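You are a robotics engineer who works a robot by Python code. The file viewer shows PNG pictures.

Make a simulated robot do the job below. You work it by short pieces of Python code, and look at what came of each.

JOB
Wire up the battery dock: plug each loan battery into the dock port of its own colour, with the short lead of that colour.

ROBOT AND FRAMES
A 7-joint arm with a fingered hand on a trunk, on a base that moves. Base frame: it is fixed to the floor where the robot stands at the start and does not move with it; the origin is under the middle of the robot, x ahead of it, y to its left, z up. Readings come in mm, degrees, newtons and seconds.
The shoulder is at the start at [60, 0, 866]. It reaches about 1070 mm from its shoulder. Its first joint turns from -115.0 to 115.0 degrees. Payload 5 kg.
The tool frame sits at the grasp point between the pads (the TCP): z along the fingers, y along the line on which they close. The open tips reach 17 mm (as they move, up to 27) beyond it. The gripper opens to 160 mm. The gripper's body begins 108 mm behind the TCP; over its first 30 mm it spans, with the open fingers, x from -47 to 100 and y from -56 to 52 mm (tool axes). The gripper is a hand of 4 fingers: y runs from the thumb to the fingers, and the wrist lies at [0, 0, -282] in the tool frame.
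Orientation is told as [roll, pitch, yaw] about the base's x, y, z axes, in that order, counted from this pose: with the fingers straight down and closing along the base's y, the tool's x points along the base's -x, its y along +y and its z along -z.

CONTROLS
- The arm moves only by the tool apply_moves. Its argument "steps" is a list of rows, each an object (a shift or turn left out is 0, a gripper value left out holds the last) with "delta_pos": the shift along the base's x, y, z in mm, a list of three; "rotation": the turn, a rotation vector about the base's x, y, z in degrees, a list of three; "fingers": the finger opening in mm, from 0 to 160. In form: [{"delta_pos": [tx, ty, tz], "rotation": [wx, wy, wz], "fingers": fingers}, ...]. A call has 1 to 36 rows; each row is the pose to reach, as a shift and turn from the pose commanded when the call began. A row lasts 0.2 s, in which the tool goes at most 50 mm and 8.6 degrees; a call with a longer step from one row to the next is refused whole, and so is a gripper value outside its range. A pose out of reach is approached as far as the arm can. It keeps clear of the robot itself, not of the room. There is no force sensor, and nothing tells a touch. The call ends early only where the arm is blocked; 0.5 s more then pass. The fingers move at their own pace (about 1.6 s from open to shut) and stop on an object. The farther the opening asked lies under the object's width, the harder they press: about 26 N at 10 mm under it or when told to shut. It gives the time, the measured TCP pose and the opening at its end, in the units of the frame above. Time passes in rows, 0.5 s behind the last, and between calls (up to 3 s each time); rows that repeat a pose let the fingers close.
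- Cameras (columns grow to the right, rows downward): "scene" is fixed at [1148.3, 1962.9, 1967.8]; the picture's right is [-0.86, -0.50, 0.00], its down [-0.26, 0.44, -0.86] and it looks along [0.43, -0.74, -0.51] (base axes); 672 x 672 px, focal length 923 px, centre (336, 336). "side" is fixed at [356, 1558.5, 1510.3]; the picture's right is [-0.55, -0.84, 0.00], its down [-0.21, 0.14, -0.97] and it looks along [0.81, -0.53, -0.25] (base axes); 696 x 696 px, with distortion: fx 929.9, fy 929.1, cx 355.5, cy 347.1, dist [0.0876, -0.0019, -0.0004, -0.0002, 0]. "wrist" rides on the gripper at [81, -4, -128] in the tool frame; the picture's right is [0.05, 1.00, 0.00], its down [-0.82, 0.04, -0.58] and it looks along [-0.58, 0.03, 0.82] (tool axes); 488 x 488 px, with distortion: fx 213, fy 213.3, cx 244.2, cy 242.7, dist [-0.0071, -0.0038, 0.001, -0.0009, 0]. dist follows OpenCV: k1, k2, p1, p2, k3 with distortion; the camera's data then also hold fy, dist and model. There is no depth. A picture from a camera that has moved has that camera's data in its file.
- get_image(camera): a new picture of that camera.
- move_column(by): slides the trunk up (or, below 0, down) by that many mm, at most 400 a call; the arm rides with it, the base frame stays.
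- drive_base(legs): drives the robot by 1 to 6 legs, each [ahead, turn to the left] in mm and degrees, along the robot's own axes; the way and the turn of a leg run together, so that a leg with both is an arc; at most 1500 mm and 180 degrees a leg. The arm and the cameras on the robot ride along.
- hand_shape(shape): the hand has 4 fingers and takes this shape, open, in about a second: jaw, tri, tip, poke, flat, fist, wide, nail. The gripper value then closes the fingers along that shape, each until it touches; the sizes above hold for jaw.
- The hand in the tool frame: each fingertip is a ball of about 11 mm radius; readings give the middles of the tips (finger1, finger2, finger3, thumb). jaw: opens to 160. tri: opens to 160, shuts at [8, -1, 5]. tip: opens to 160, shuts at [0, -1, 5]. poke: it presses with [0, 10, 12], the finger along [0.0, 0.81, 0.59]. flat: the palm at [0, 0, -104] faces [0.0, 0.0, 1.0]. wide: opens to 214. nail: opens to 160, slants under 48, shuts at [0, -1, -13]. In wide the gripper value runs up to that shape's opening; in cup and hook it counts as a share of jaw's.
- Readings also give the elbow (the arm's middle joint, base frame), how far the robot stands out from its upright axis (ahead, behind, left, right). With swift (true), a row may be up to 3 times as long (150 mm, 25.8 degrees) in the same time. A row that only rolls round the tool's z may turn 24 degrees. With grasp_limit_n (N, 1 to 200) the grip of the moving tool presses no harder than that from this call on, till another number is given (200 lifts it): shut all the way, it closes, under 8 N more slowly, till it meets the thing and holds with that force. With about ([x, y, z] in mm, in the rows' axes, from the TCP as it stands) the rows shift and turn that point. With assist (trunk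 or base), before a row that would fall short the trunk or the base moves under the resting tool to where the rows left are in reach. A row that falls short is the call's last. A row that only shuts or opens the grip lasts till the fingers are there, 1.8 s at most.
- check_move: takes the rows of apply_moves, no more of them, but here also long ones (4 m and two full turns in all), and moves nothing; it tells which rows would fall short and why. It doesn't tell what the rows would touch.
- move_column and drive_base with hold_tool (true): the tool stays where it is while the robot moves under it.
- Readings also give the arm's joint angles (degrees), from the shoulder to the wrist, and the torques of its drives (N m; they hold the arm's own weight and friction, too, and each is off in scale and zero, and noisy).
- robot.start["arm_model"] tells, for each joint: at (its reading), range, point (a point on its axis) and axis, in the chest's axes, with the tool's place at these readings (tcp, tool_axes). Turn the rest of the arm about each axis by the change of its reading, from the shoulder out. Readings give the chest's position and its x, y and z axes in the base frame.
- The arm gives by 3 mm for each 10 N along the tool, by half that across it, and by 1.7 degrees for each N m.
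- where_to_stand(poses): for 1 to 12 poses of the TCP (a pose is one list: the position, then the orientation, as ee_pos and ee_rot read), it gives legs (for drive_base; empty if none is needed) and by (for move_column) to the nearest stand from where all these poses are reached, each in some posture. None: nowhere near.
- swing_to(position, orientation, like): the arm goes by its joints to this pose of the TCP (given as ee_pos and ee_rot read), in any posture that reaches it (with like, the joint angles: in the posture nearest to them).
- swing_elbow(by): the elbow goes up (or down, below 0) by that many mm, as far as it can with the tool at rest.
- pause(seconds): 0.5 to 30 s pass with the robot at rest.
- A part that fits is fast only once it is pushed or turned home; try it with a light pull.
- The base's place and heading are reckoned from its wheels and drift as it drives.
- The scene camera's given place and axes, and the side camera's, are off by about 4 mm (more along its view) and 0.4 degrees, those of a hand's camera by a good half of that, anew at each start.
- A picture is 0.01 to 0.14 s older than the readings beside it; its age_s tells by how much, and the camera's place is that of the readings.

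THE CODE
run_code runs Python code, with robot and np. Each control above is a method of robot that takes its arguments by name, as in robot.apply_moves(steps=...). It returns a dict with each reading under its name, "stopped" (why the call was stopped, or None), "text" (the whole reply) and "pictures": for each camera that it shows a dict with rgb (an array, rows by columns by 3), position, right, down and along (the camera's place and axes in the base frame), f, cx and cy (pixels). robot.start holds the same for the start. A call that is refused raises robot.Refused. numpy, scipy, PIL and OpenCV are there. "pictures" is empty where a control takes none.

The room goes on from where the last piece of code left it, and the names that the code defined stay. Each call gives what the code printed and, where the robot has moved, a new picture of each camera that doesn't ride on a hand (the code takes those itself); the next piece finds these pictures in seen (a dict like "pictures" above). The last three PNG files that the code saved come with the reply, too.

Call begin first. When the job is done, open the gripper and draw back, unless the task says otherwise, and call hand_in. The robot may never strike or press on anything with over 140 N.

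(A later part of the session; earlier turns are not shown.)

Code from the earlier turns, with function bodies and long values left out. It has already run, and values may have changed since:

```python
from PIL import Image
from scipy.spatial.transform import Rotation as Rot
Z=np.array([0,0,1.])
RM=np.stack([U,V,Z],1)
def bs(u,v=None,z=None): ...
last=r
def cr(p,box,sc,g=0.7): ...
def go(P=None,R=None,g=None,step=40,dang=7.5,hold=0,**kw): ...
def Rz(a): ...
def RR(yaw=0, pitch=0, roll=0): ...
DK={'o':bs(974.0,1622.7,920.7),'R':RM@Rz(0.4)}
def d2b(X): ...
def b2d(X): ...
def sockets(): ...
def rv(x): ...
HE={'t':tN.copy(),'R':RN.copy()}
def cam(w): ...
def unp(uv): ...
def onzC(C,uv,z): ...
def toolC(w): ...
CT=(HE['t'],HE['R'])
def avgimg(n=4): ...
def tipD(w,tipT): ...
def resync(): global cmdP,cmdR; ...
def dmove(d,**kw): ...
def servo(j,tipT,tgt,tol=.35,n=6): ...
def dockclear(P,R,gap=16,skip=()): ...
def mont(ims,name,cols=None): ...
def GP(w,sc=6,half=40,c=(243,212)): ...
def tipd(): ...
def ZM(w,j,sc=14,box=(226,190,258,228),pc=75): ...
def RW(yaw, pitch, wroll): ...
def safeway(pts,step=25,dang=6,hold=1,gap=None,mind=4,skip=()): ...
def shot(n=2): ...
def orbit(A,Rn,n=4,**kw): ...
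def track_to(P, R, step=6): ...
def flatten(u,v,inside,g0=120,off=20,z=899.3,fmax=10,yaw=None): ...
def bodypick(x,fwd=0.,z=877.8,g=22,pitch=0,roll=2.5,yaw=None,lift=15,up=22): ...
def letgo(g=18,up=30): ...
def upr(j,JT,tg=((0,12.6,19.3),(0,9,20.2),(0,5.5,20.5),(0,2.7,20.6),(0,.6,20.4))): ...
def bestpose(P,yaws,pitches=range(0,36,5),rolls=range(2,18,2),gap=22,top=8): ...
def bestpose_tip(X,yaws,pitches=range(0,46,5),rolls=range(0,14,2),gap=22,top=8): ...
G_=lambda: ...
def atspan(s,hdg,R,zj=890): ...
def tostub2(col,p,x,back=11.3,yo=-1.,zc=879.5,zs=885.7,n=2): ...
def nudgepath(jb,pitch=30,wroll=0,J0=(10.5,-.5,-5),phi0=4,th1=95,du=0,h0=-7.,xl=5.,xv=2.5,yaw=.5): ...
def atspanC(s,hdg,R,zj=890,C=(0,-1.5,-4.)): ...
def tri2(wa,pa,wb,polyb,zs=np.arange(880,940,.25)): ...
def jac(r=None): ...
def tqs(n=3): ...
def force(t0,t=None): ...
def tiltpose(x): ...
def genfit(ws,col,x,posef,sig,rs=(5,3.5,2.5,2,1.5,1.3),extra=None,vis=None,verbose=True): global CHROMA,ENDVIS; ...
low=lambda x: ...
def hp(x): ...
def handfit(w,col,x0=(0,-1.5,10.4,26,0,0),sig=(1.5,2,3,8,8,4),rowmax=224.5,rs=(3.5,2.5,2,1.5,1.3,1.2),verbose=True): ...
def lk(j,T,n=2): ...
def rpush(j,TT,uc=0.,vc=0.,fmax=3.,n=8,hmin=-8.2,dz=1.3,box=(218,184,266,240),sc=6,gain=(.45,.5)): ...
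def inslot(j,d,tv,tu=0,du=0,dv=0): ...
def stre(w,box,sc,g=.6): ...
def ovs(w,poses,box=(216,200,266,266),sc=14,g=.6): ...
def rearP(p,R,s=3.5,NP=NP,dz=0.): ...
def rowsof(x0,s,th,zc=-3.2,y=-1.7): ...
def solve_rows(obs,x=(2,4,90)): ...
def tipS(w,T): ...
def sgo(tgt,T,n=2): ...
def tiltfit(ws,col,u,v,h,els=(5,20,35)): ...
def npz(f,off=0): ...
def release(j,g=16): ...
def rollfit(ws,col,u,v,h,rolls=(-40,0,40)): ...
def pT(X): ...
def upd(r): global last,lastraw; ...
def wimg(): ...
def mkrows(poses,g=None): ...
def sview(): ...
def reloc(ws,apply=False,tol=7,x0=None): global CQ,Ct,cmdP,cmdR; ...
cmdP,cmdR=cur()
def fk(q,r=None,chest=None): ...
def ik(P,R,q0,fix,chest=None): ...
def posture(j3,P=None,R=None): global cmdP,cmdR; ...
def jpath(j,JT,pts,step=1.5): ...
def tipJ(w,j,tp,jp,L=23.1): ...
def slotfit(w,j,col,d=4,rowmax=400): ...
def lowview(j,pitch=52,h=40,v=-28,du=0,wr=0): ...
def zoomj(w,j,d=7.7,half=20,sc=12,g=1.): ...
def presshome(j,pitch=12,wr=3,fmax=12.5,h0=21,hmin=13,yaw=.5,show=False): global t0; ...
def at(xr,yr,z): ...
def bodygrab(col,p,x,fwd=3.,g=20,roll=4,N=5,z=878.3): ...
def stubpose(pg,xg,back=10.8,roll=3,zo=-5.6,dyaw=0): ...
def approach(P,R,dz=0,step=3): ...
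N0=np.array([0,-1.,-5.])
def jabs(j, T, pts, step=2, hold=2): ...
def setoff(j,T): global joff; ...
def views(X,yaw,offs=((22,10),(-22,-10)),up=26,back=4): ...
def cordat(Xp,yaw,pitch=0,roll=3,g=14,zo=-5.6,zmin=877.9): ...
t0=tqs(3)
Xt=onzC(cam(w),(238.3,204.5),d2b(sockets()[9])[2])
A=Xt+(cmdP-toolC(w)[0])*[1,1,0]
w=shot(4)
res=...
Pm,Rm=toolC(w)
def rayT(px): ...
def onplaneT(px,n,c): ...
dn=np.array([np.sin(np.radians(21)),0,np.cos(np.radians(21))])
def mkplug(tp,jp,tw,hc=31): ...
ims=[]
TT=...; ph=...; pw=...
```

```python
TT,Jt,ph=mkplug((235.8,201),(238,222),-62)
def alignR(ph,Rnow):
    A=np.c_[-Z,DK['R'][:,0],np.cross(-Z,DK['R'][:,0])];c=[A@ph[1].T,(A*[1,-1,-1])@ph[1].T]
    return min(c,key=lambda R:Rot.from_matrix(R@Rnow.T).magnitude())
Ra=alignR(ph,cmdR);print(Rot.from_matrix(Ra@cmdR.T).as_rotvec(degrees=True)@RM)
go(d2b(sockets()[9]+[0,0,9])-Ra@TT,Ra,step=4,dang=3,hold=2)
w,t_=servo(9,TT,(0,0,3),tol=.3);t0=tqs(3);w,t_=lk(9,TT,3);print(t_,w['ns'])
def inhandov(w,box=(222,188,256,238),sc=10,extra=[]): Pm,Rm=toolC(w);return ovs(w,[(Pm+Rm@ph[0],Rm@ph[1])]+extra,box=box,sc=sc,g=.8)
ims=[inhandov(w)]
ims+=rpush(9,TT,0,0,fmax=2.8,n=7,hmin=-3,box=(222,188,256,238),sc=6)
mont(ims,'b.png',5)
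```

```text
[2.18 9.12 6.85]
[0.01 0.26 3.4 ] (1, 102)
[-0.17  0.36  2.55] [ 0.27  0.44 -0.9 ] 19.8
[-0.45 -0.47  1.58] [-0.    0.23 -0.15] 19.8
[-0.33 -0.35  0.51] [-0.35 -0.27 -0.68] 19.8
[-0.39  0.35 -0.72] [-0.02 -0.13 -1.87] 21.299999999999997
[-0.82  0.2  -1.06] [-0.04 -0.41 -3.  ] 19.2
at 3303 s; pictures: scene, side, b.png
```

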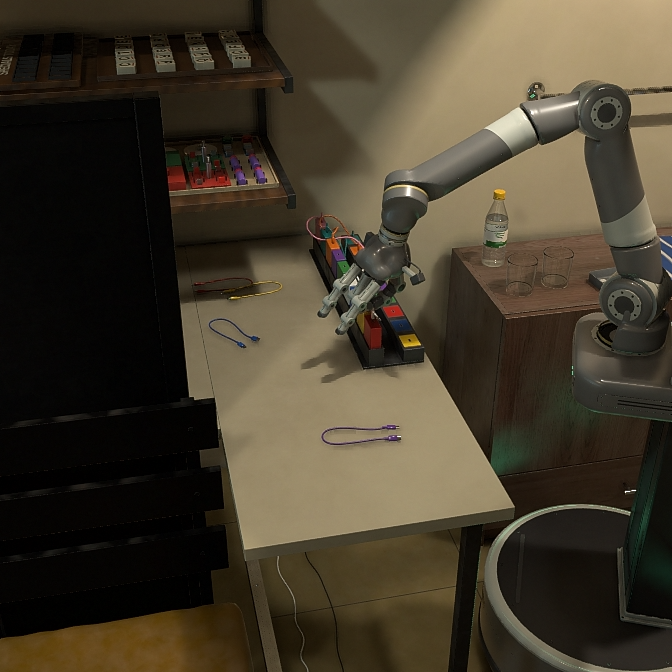

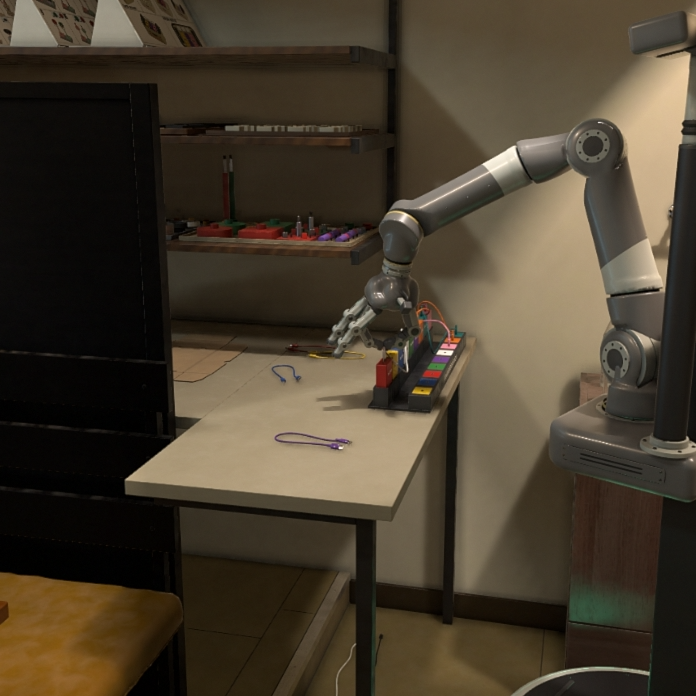

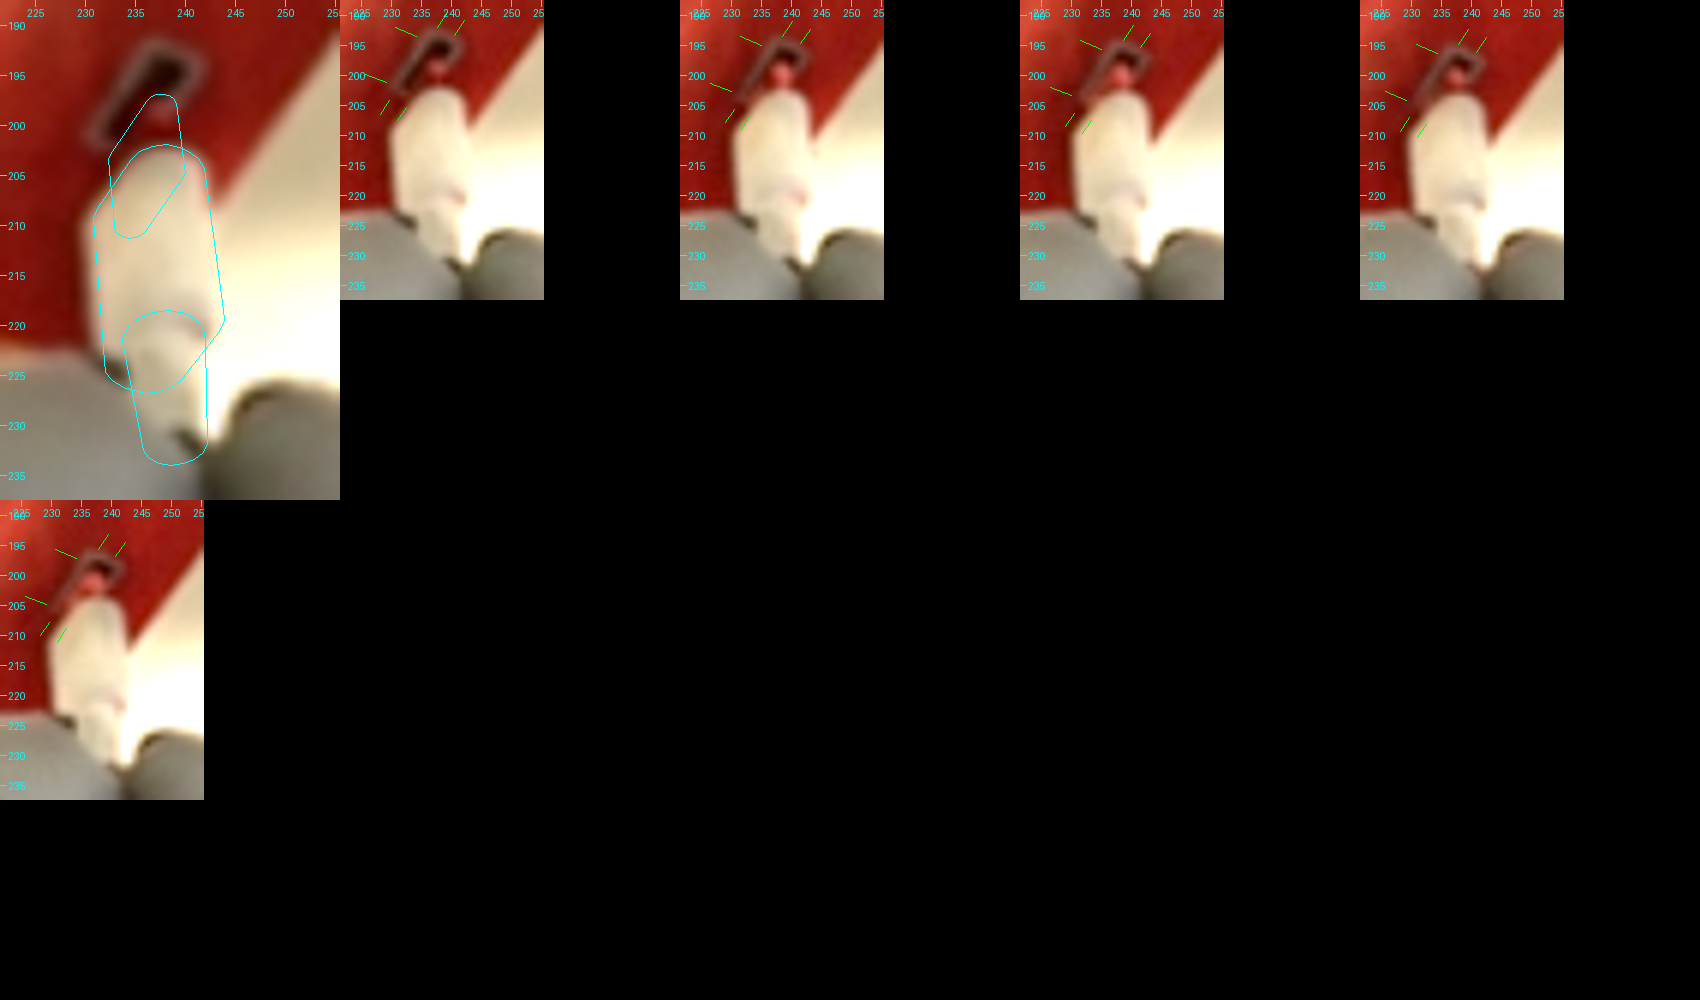

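```python
dmove([0,0,4]);servo(9,TT,(-1.7,0,1.8),tol=.3);t0=tqs(2)
ims=rpush(9,TT,-1.7,0,fmax=2.8,n=7,hmin=-3.2,box=(224,190,250,230),sc=10)
mont(ims,'b.png',7)
```

```text
[-1.98 -0.31  0.35] [-0.19 -0.57 -0.93] 19.2
[-0.81  0.59 -0.82] [ 0.21  0.11 -2.21] 19.2
[-1.31 -0.19 -1.6 ] [ 0.01  0.25 -2.67] 19.2
[-1.46 -0.24 -1.86] [-0.26  0.04 -3.79] 20.8
at 3309 s; pictures: scene, side, b.png
```

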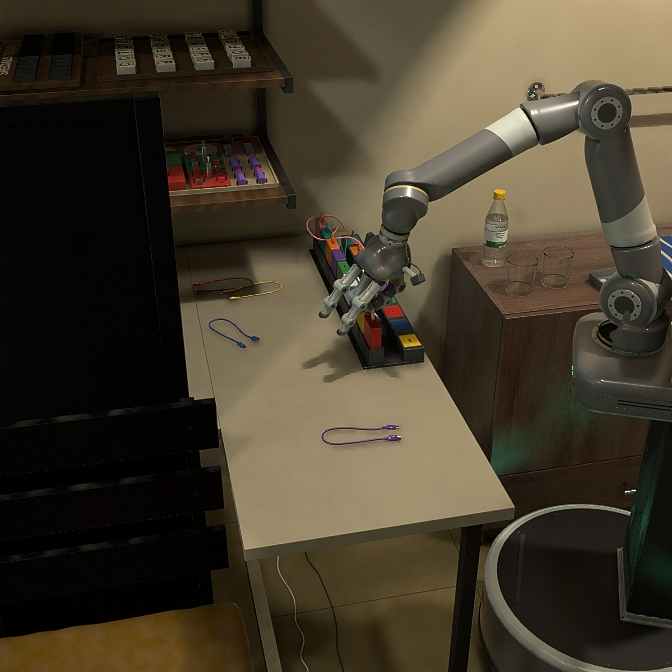

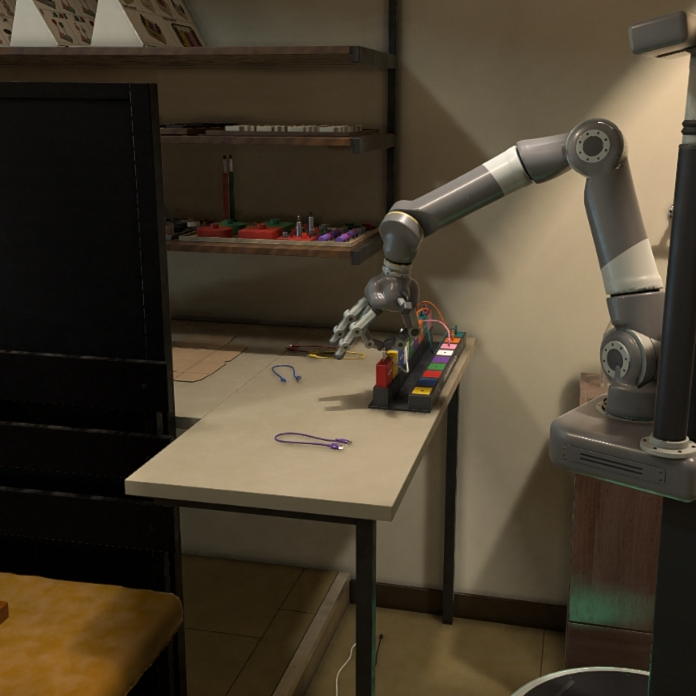

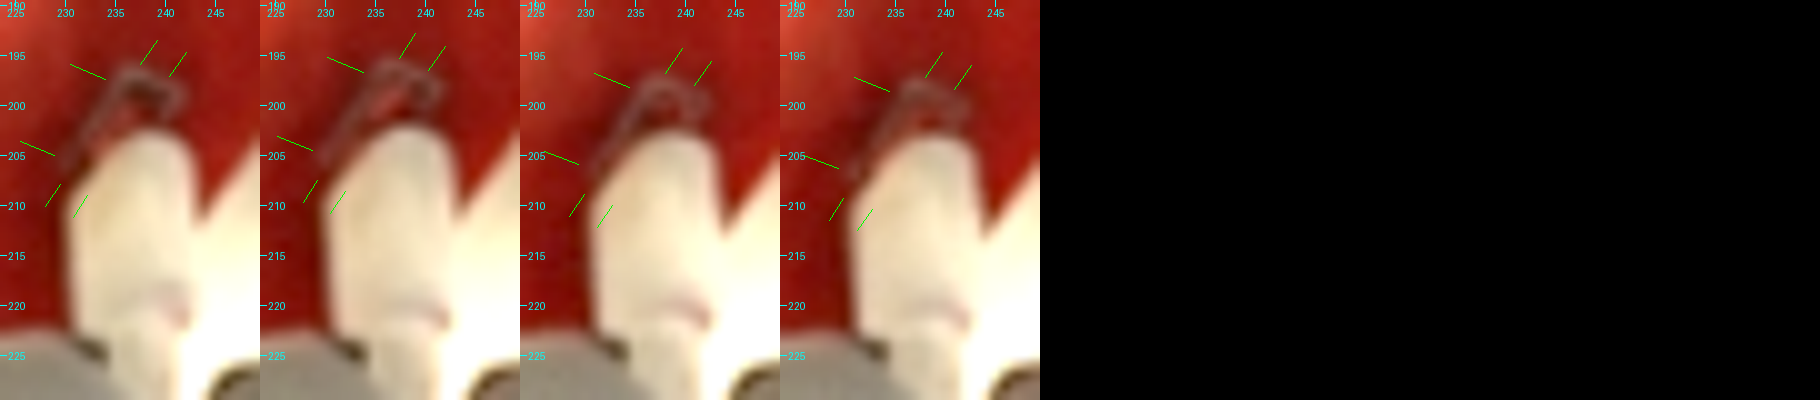

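```python
ims=rpush(9,TT,-1.2,0,fmax=5.2,n=4,hmin=-4,box=(222,190,256,236),sc=7)[-1:]
w=shot(2);A=d2b(sockets()[9])+(cmdP-toolC(w)[0])*[1,1,0]
for k in range(4):
    orbit(A,Rz(16)@cmdR,n=6);w=shot(2);ims.append(ZM(w,9,7,(222,190,256,236)));print(tipd(),tipD(w,TT)-sockets()[9],force(t0))
mont(ims,'b.png',6)
```

```text
[-1.53  0.65 -2.45] [-0.4  -0.01 -5.01] 20.8
[-1.99  0.42 -2.75] [-0.23  0.11 -5.35] 20.8
20.8 [-0.87 -1.03 -3.46] [-1.29  0.66 -4.8 ]
20.8 [-0.88 -2.06 -3.68] [-1.41  1.3  -6.04]
20.8 [-0.45 -1.31 -3.18] [-2.37  0.79 -4.71]
20.8 [ 0.83 -2.44 -4.21] [-3.1   0.36 -3.81]
at 3317 s; pictures: scene, side, b.png
```

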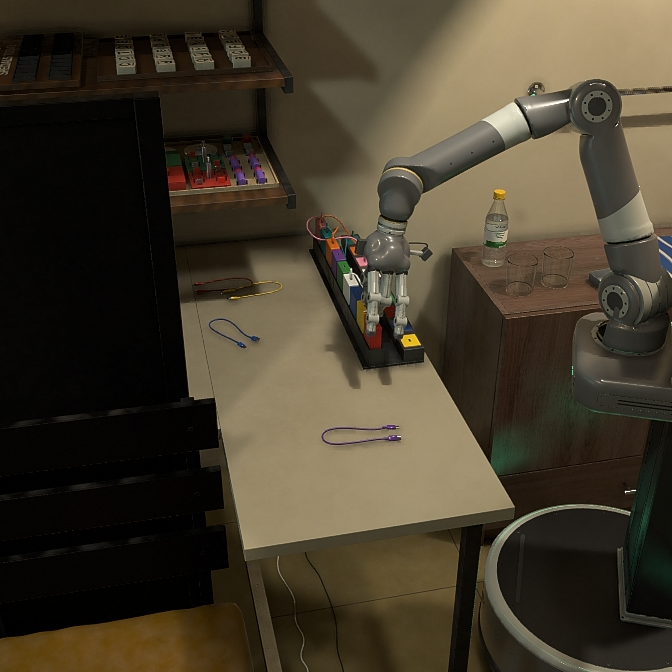

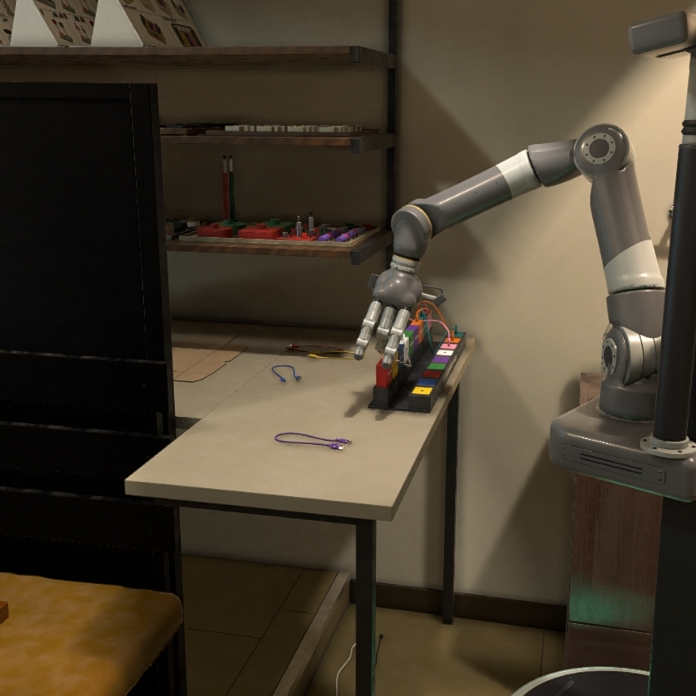

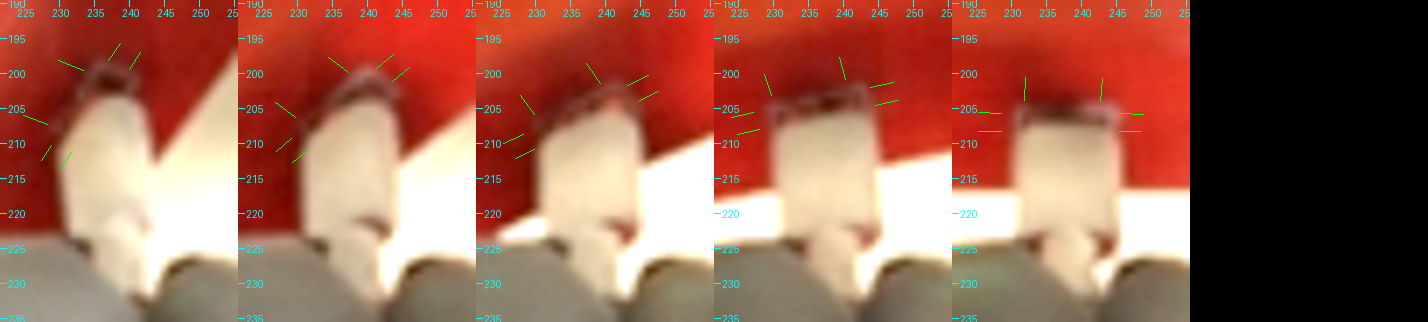

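```python
ims=[];t0=tqs(2)
for dz in (4,3,3,8):
    dmove([0,0,dz]);go(hold=2);w=shot(2);ims.append(ZM(w,9,8,(222,186,256,236)));print(tipd(),tipD(w,TT)-sockets()[9],force(t0))
mont(ims,'b.png',6)
```

```text
20.8 [-0.12 -1.52 -2.36] [-0.14 -0.05  4.12]
21.1 [-0.18 -1.35  0.68] [0.03 0.14 5.58]
20.2 [-0.36 -2.    3.55] [-0.01  0.2   5.14]
20.2 [-0.64 -1.8  11.16] [0.03 0.08 5.67]
at 3326 s; pictures: scene, side, b.png
```

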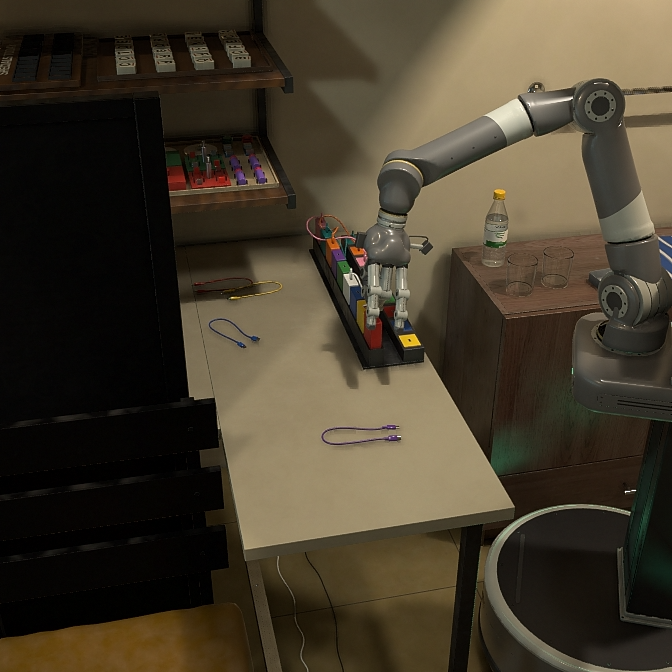

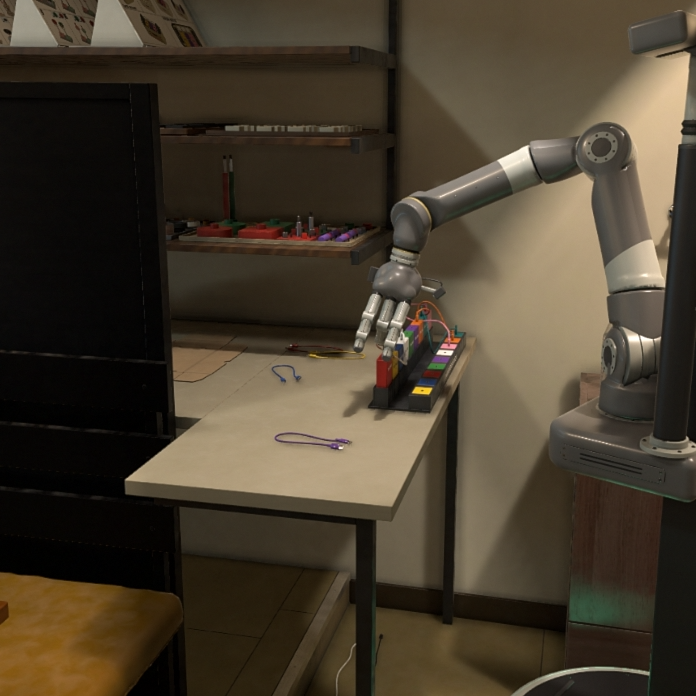

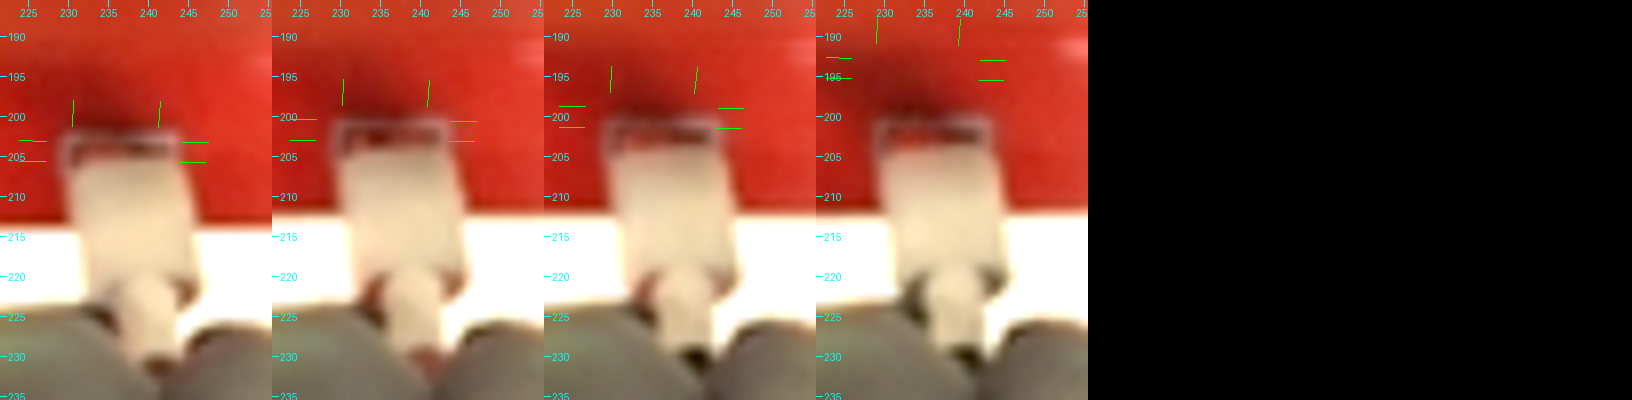

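```python
t0=tqs(3);ims=[]
for dz in (-5,-3,-2,-1.5):
    dmove([0,0,dz]);go(hold=1);w=shot(2);ims.append(ZM(w,9,8,(222,186,256,236)));print(tipd(),tipD(w,TT)-sockets()[9],force(t0))
mont(ims+[ovs(w,[inslot(9,2,0,0)],box=(222,186,256,236),sc=8,g=.8)],'b.png',6)
```

```text
20.2 [-0.53 -1.26  6.39] [-0.13  0.1  -0.01]
20.2 [-0.66 -1.47  3.95] [-0.05  0.03 -0.3 ]
20.2 [ 0.29 -1.55  2.29] [ 0.09 -0.01 -0.09]
20.2 [ 0.19 -1.74  0.84] [-0.18 -0.06 -0.12]
at 3332 s; pictures: scene, side, b.png
```

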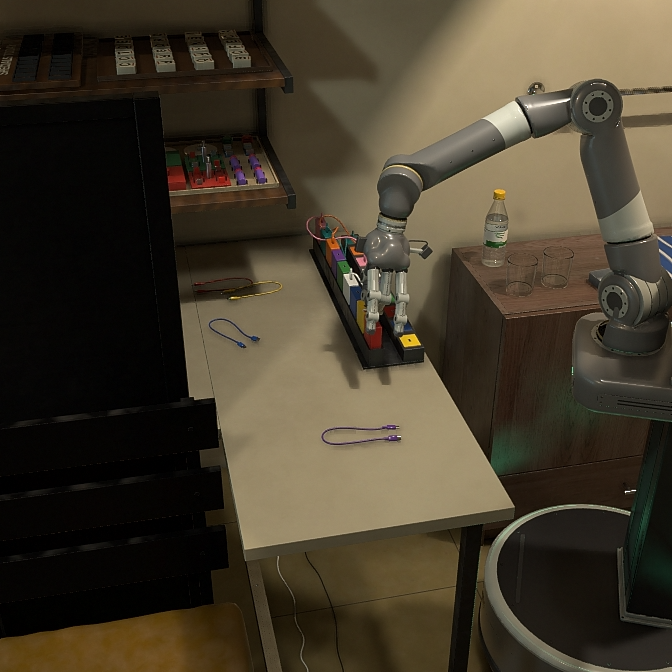

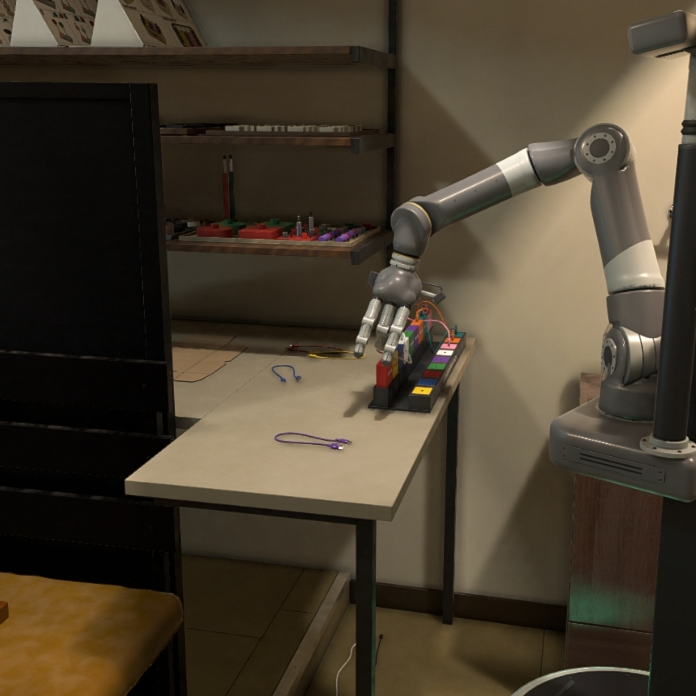

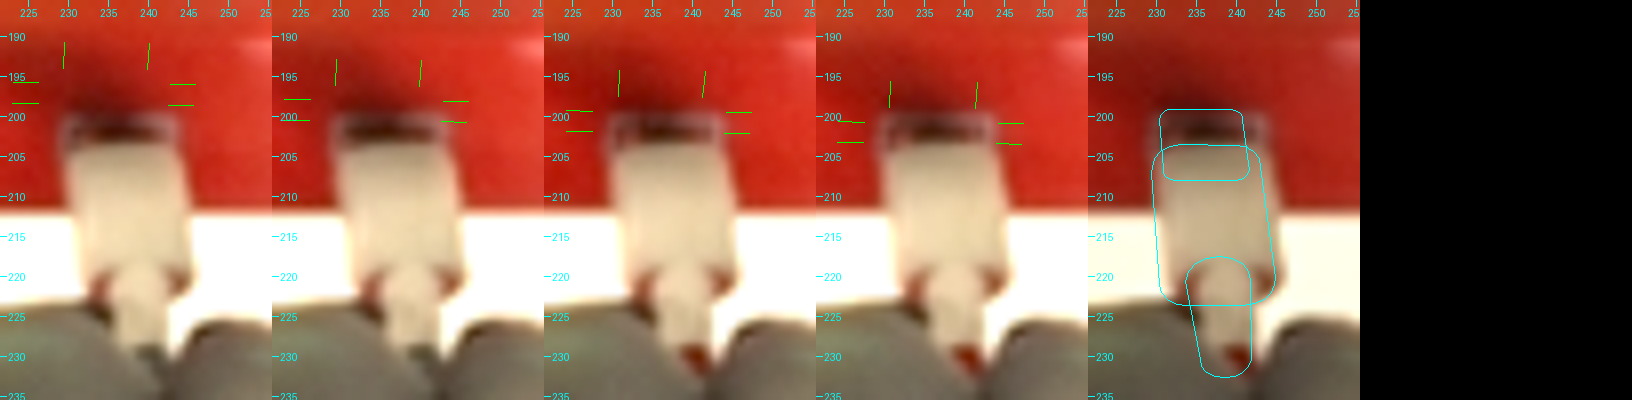

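```python
dmove([0,0,-1.5]);w=shot(2);A=d2b(sockets()[9])+(cmdP-toolC(w)[0]);t0=tqs(2);ims=[]
Uv=DK['R'][:,0]
for k in range(3):
    orbit(A,rv(-Uv*7)@cmdR,n=3);go(cmdP+Z*.7,hold=1);w=shot(2);ims.append(ZM(w,9,8,(222,186,256,236)));print(tipD(w,TT)-sockets()[9],tipD(w,N0)-sockets()[9],force(t0))
for dz in (2,2):
    dmove([0,dz*.35,dz]);go(hold=1);w=shot(2);ims.append(ZM(w,9,8,(222,186,256,236)));print(tipD(w,TT)-sockets()[9],force(t0))
mont(ims,'b.png',6)
```

```text
[ 0.54 -2.27  0.57] [-1.81  7.54 30.45] [-0.   -1.81  3.36]
[ 0.08 -1.53  1.07] [-2.34 11.86 29.52] [-0.08 -2.23  5.38]
[ 0.01 -1.55  1.91] [-2.41 15.31 28.46] [ 0.1  -2.4   8.01]
[ 0.02 -1.48  3.89] [ 0.12 -2.35  9.08]
[ 0.17 -0.56  5.83] [ 0.44 -2.48  8.72]
at 3341 s; pictures: scene, side, b.png
```

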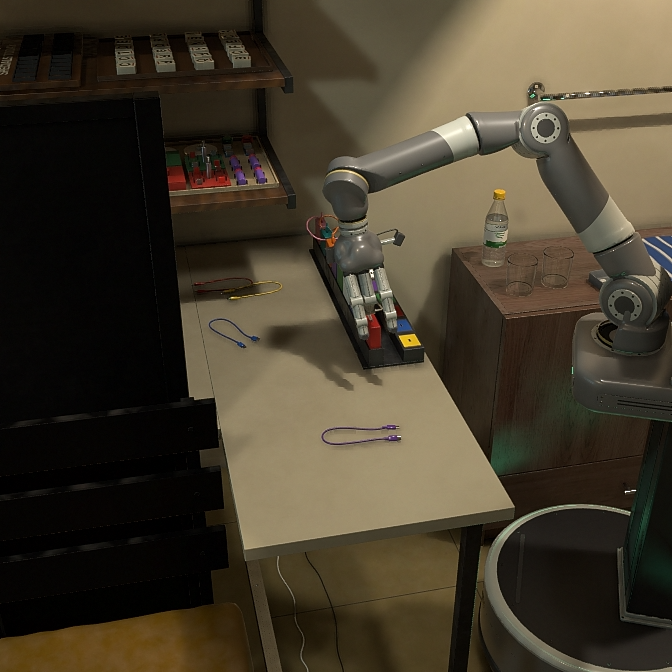

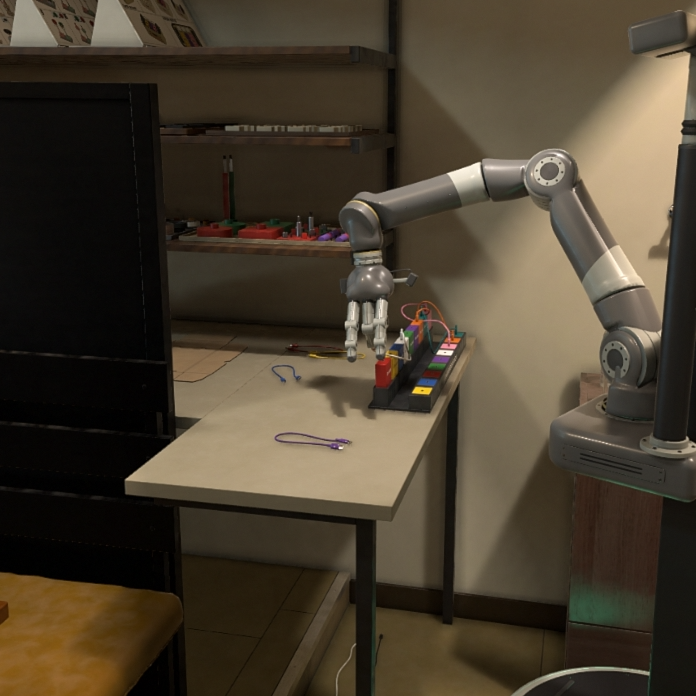

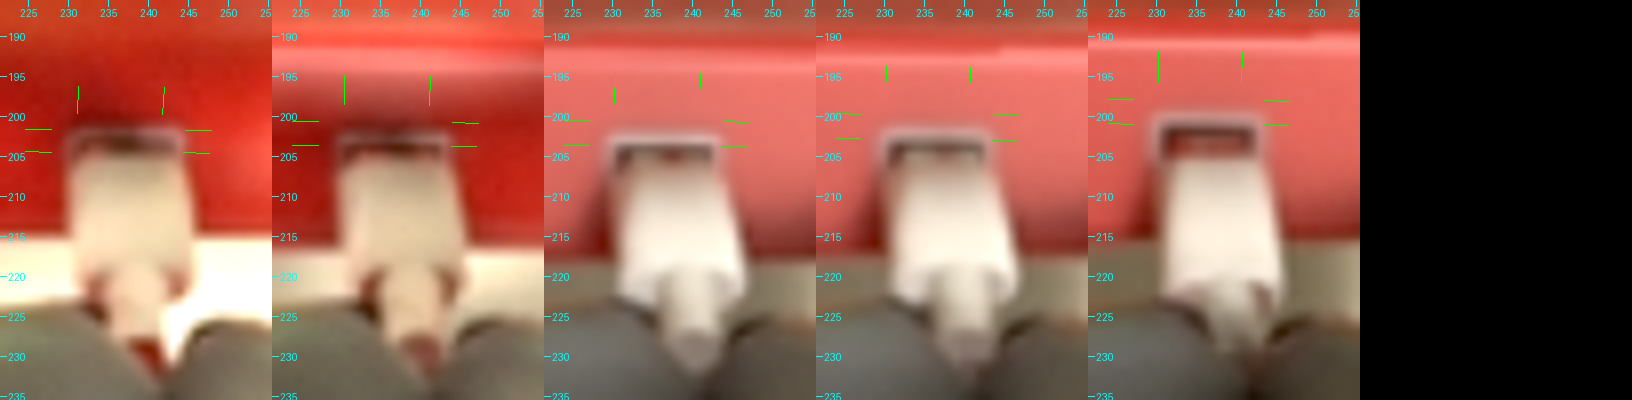

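```python
t0=tqs(2);ims=[]
for d in ([0,1.5,1],[0,1.5,2],[0,0,3]):
    dmove(d);go(hold=2);w=shot(2);ims.append(ZM(w,9,9,(222,184,256,236)));print(tipD(w,TT)-sockets()[9],force(t0),tipd())
mont(ims,'b.png',6)
```

```text
[-0.24  1.42  8.62] [ 0.09 -1.01 -2.14] 20.2
[ 0.09  2.45 10.56] [ 0.02 -0.86 -1.33] 20.2
[-0.23  2.58 13.73] [ 0.13 -0.92 -1.5 ] 20.2
at 3346 s; pictures: scene, side, b.png
```

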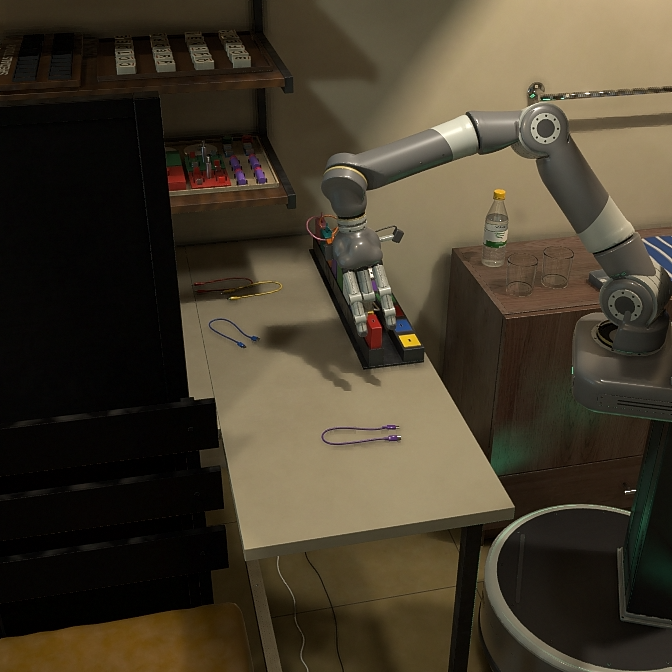

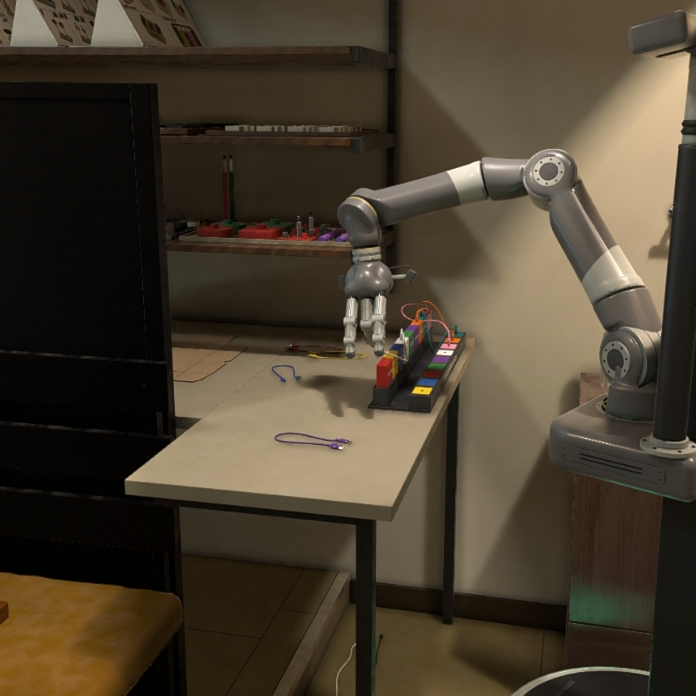

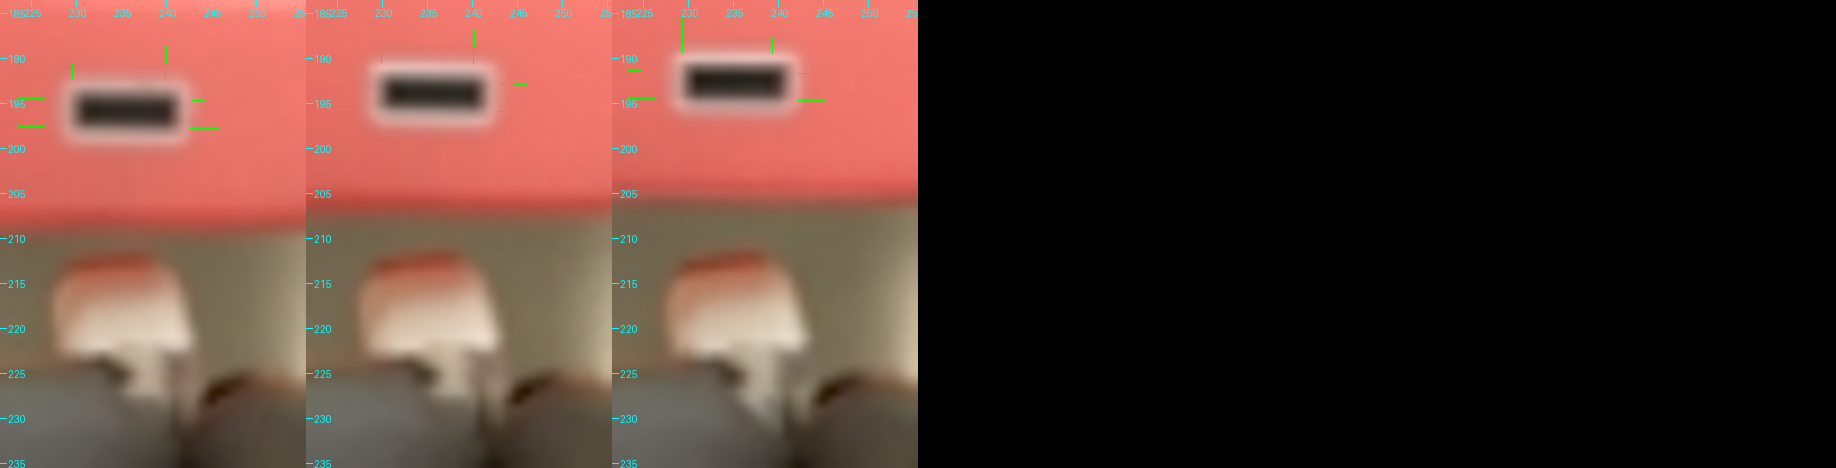

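```python
ims=[];R2=RW(.5,20,0)
go(cmdP+Z*25,step=8);go(cmdP,R2,dang=4,hold=4);ims.append(GP(avgimg(2),6,28,(241,210)))
safeway([(bs(1060,1690,1075),R2),(bs(1150,1660,1090),R2),(bs(1230,1650,1075),R2),(bs(1290,1630,1030),RW(.5,20,6))],step=12,hold=4)
w=shot(3);ims.append(GP(w,6,28,(241,210)));print(last['joint angles'],tipd())
mont(ims,'b.png');Image.fromarray(cr(w,(0,60,488,360),2.5)).save('a.png')
```

```text
min dock ('plug12', 56.3, [-30, 100, 4]) [1290. 1630. 1030.] furn ('shelf1', 150.4, [-52, 0, -137]) [1207.14 1652.86 1079.29]
[62.5, 36.7, 50.0, 81.3, -30.9, 74.6, -152.8] 20.2
at 3357 s; pictures: scene, side, b.png, a.png
```

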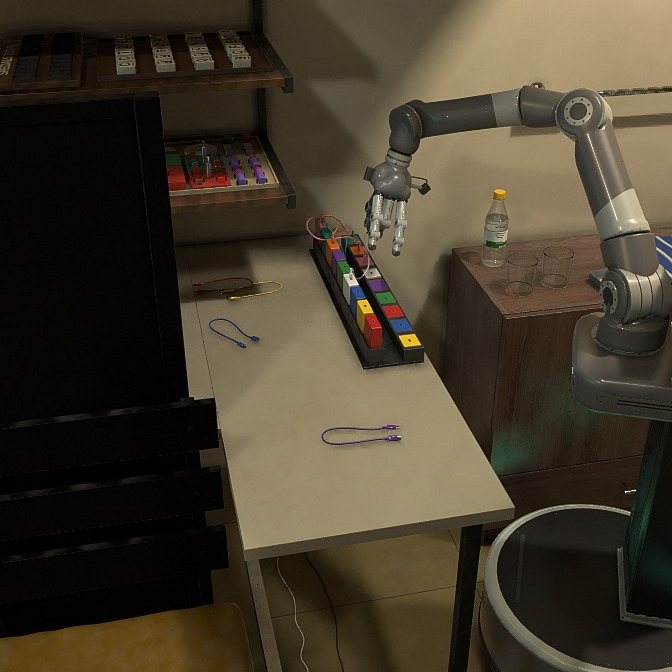

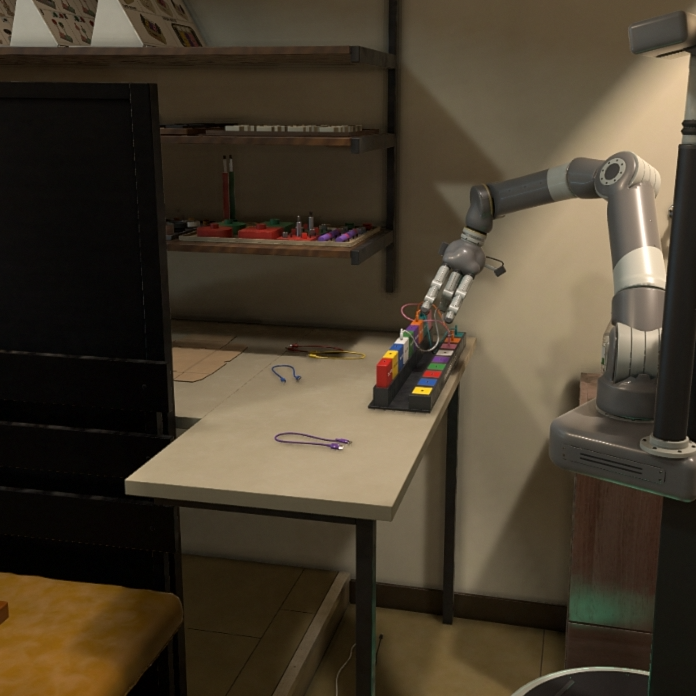

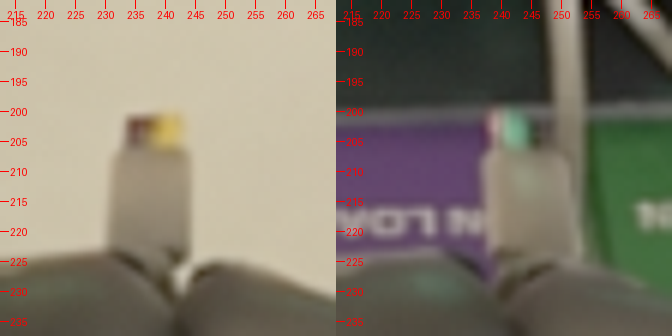

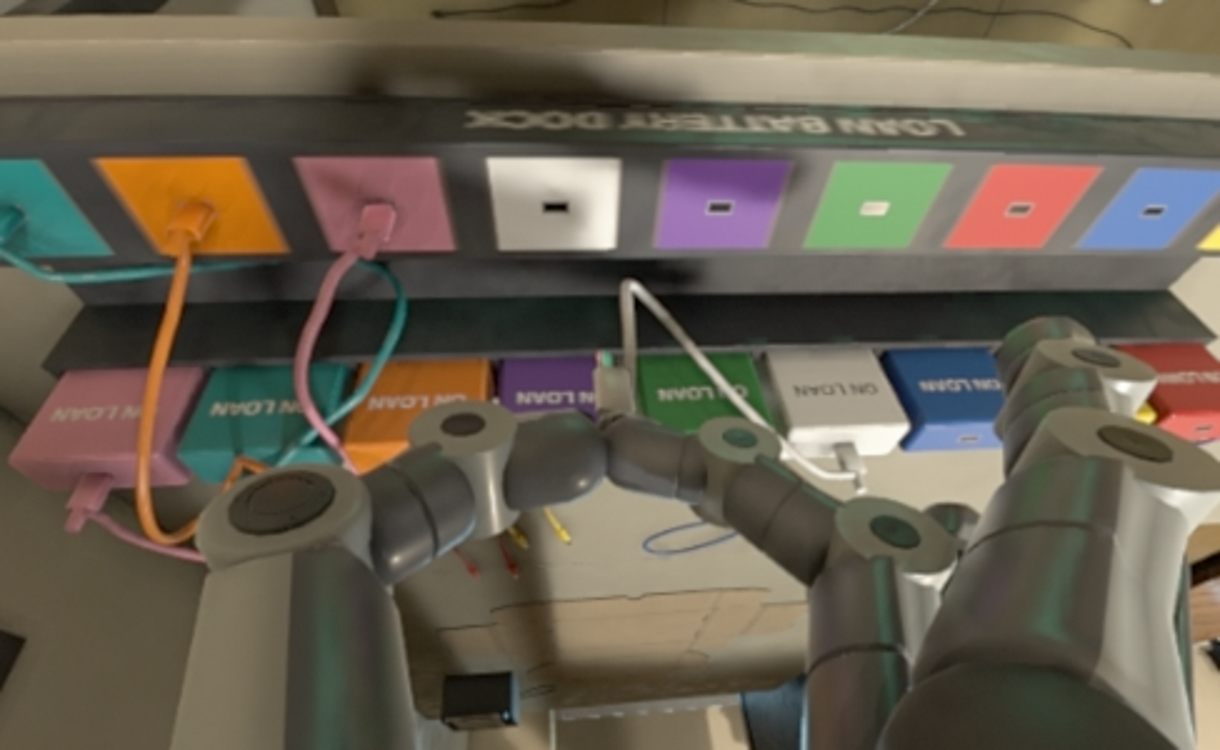

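```python
j=5;TT=onplaneT((241.7,200.3),dn,N0@dn+31.5);print(TT)
Rh=RW(.5,18,4);print(dockclear(d2b(sockets()[j]+[0,0,-8])-Rh@TT,Rh,2)[1])
ims=[]
for q in ((-4,-6,50),(0,-4,28),(0,0,12)):
    safeway([(d2b(sockets()[j]+np.array(q,float))-Rh@TT,Rh)],step=8,hold=3);w=shot(2);ims.append(cr(w,(150,110,350,260),3));print(tipD(w,TT)-sockets()[j],w['ns'])
mont(ims,'a.png');mont([ZM(w,j,12,(224,180,262,236),pc=92)],'b.png')
```

```text
[13.91 -1.84 23.4 ]
('bar', 1.2, [30, 100, 4])
min dock ('bats', 39.8, [-30, 100, 4]) [1299.25 1624.2   997.31] furn ('shelf1', 172.1, [-52, 0, -137]) [1291.85 1628.84 1023.46]
[-3.05 -6.58 50.03] (5, 204)
min dock ('bats', 29.4, [-30, 100, 4]) [1303.24 1626.23  975.31] furn ('shelf1', 171.6, [-52, 0, -137]) [1303.24 1626.23  975.31]
[ 0.78 -4.69 27.18] (5, 193)
min dock ('bar', 21.2, [30, 100, 4]) [1303.2  1630.23  959.31] furn ('shelf1', 169.9, [-52, 0, -137]) [1303.2  1630.23  959.31]
[ 0.94  0.02 11.73] (3, 172)
at 3362 s; pictures: scene, side, a.png, b.png
```

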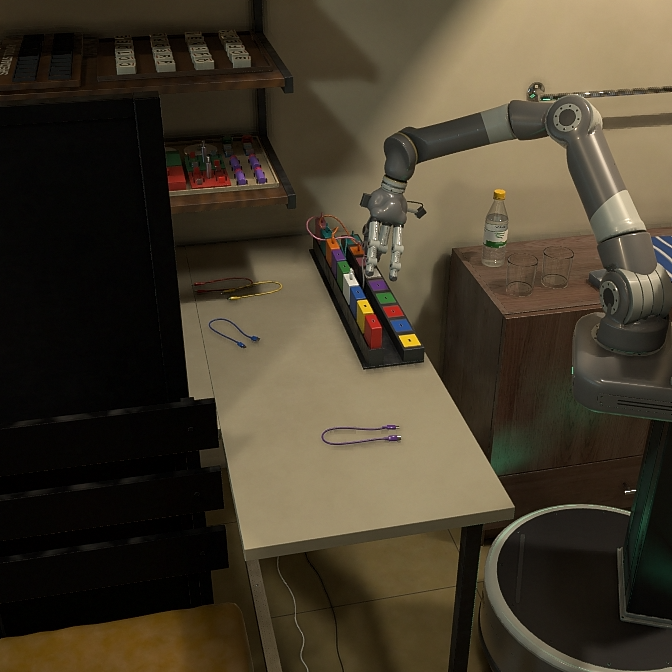

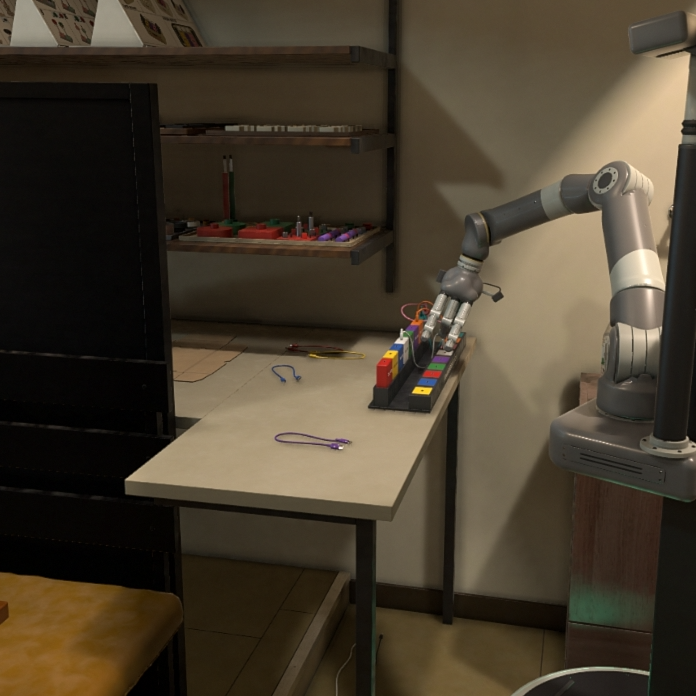

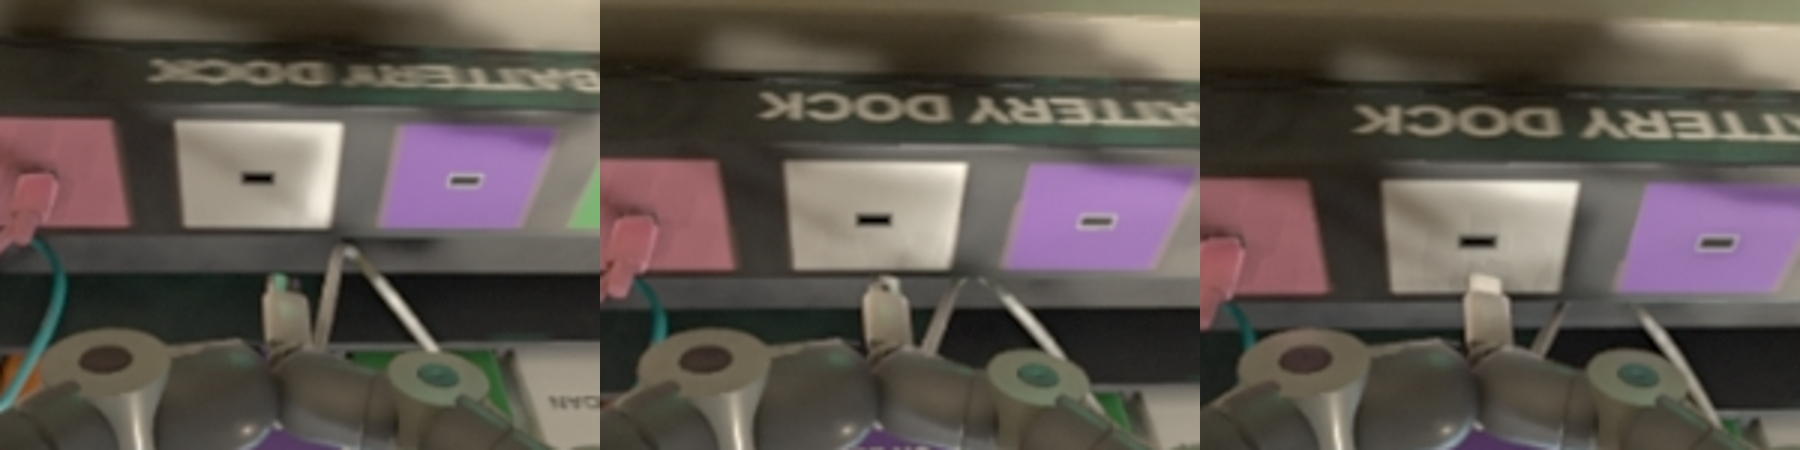

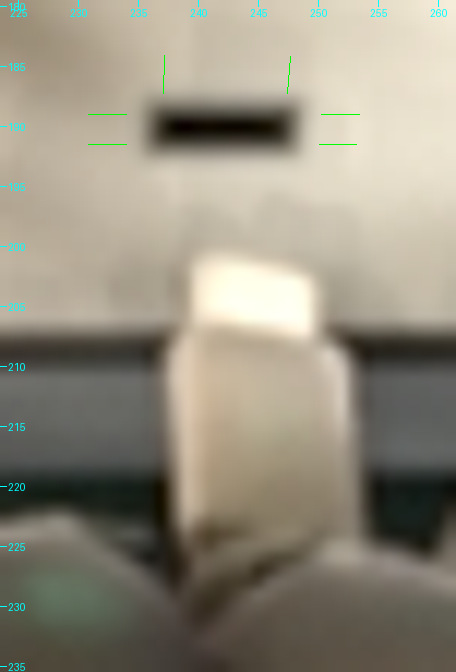

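```python
TT=onplaneT((244.7,202.7),dn,N0@dn+31.5);Rh=RW(9,17,4)
go(d2b(sockets()[j]+[0,6,8])-Rh@TT,Rh,step=4,dang=3,hold=3);w,t_=servo(j,TT,(0,6,6));t0=tqs(3);print(last['joint angles'])
BB=(228,186,262,232)
ims=[ZM(lk(j,TT)[0],j,8,BB,pc=92)]
for k in range(8):
    dmove([-t_[0]*.4,(6-t_[1])*.4,-1.4]);w,t_=lk(j,TT);F=force(t0);print(t_,F,tipd());ims.append(ZM(w,j,8,BB,pc=92))
    if -F[2]>1.6:break
mont(ims,'b.png',7)
```

```text
[58.9, 43.8, 47.3, 80.5, -35.7, 70.9, -158.5]
[0.19 5.12 4.99] [-0.43  0.07  0.08] 20.2
[0.03 5.31 3.12] [-0.29 -0.29 -0.56] 20.2
[0.16 5.43 1.91] [-0.31  0.26 -0.43] 20.2
[0.68 6.56 0.13] [-0.33  0.2  -1.69] 20.2
at 3370 s; pictures: scene, side, b.png
```

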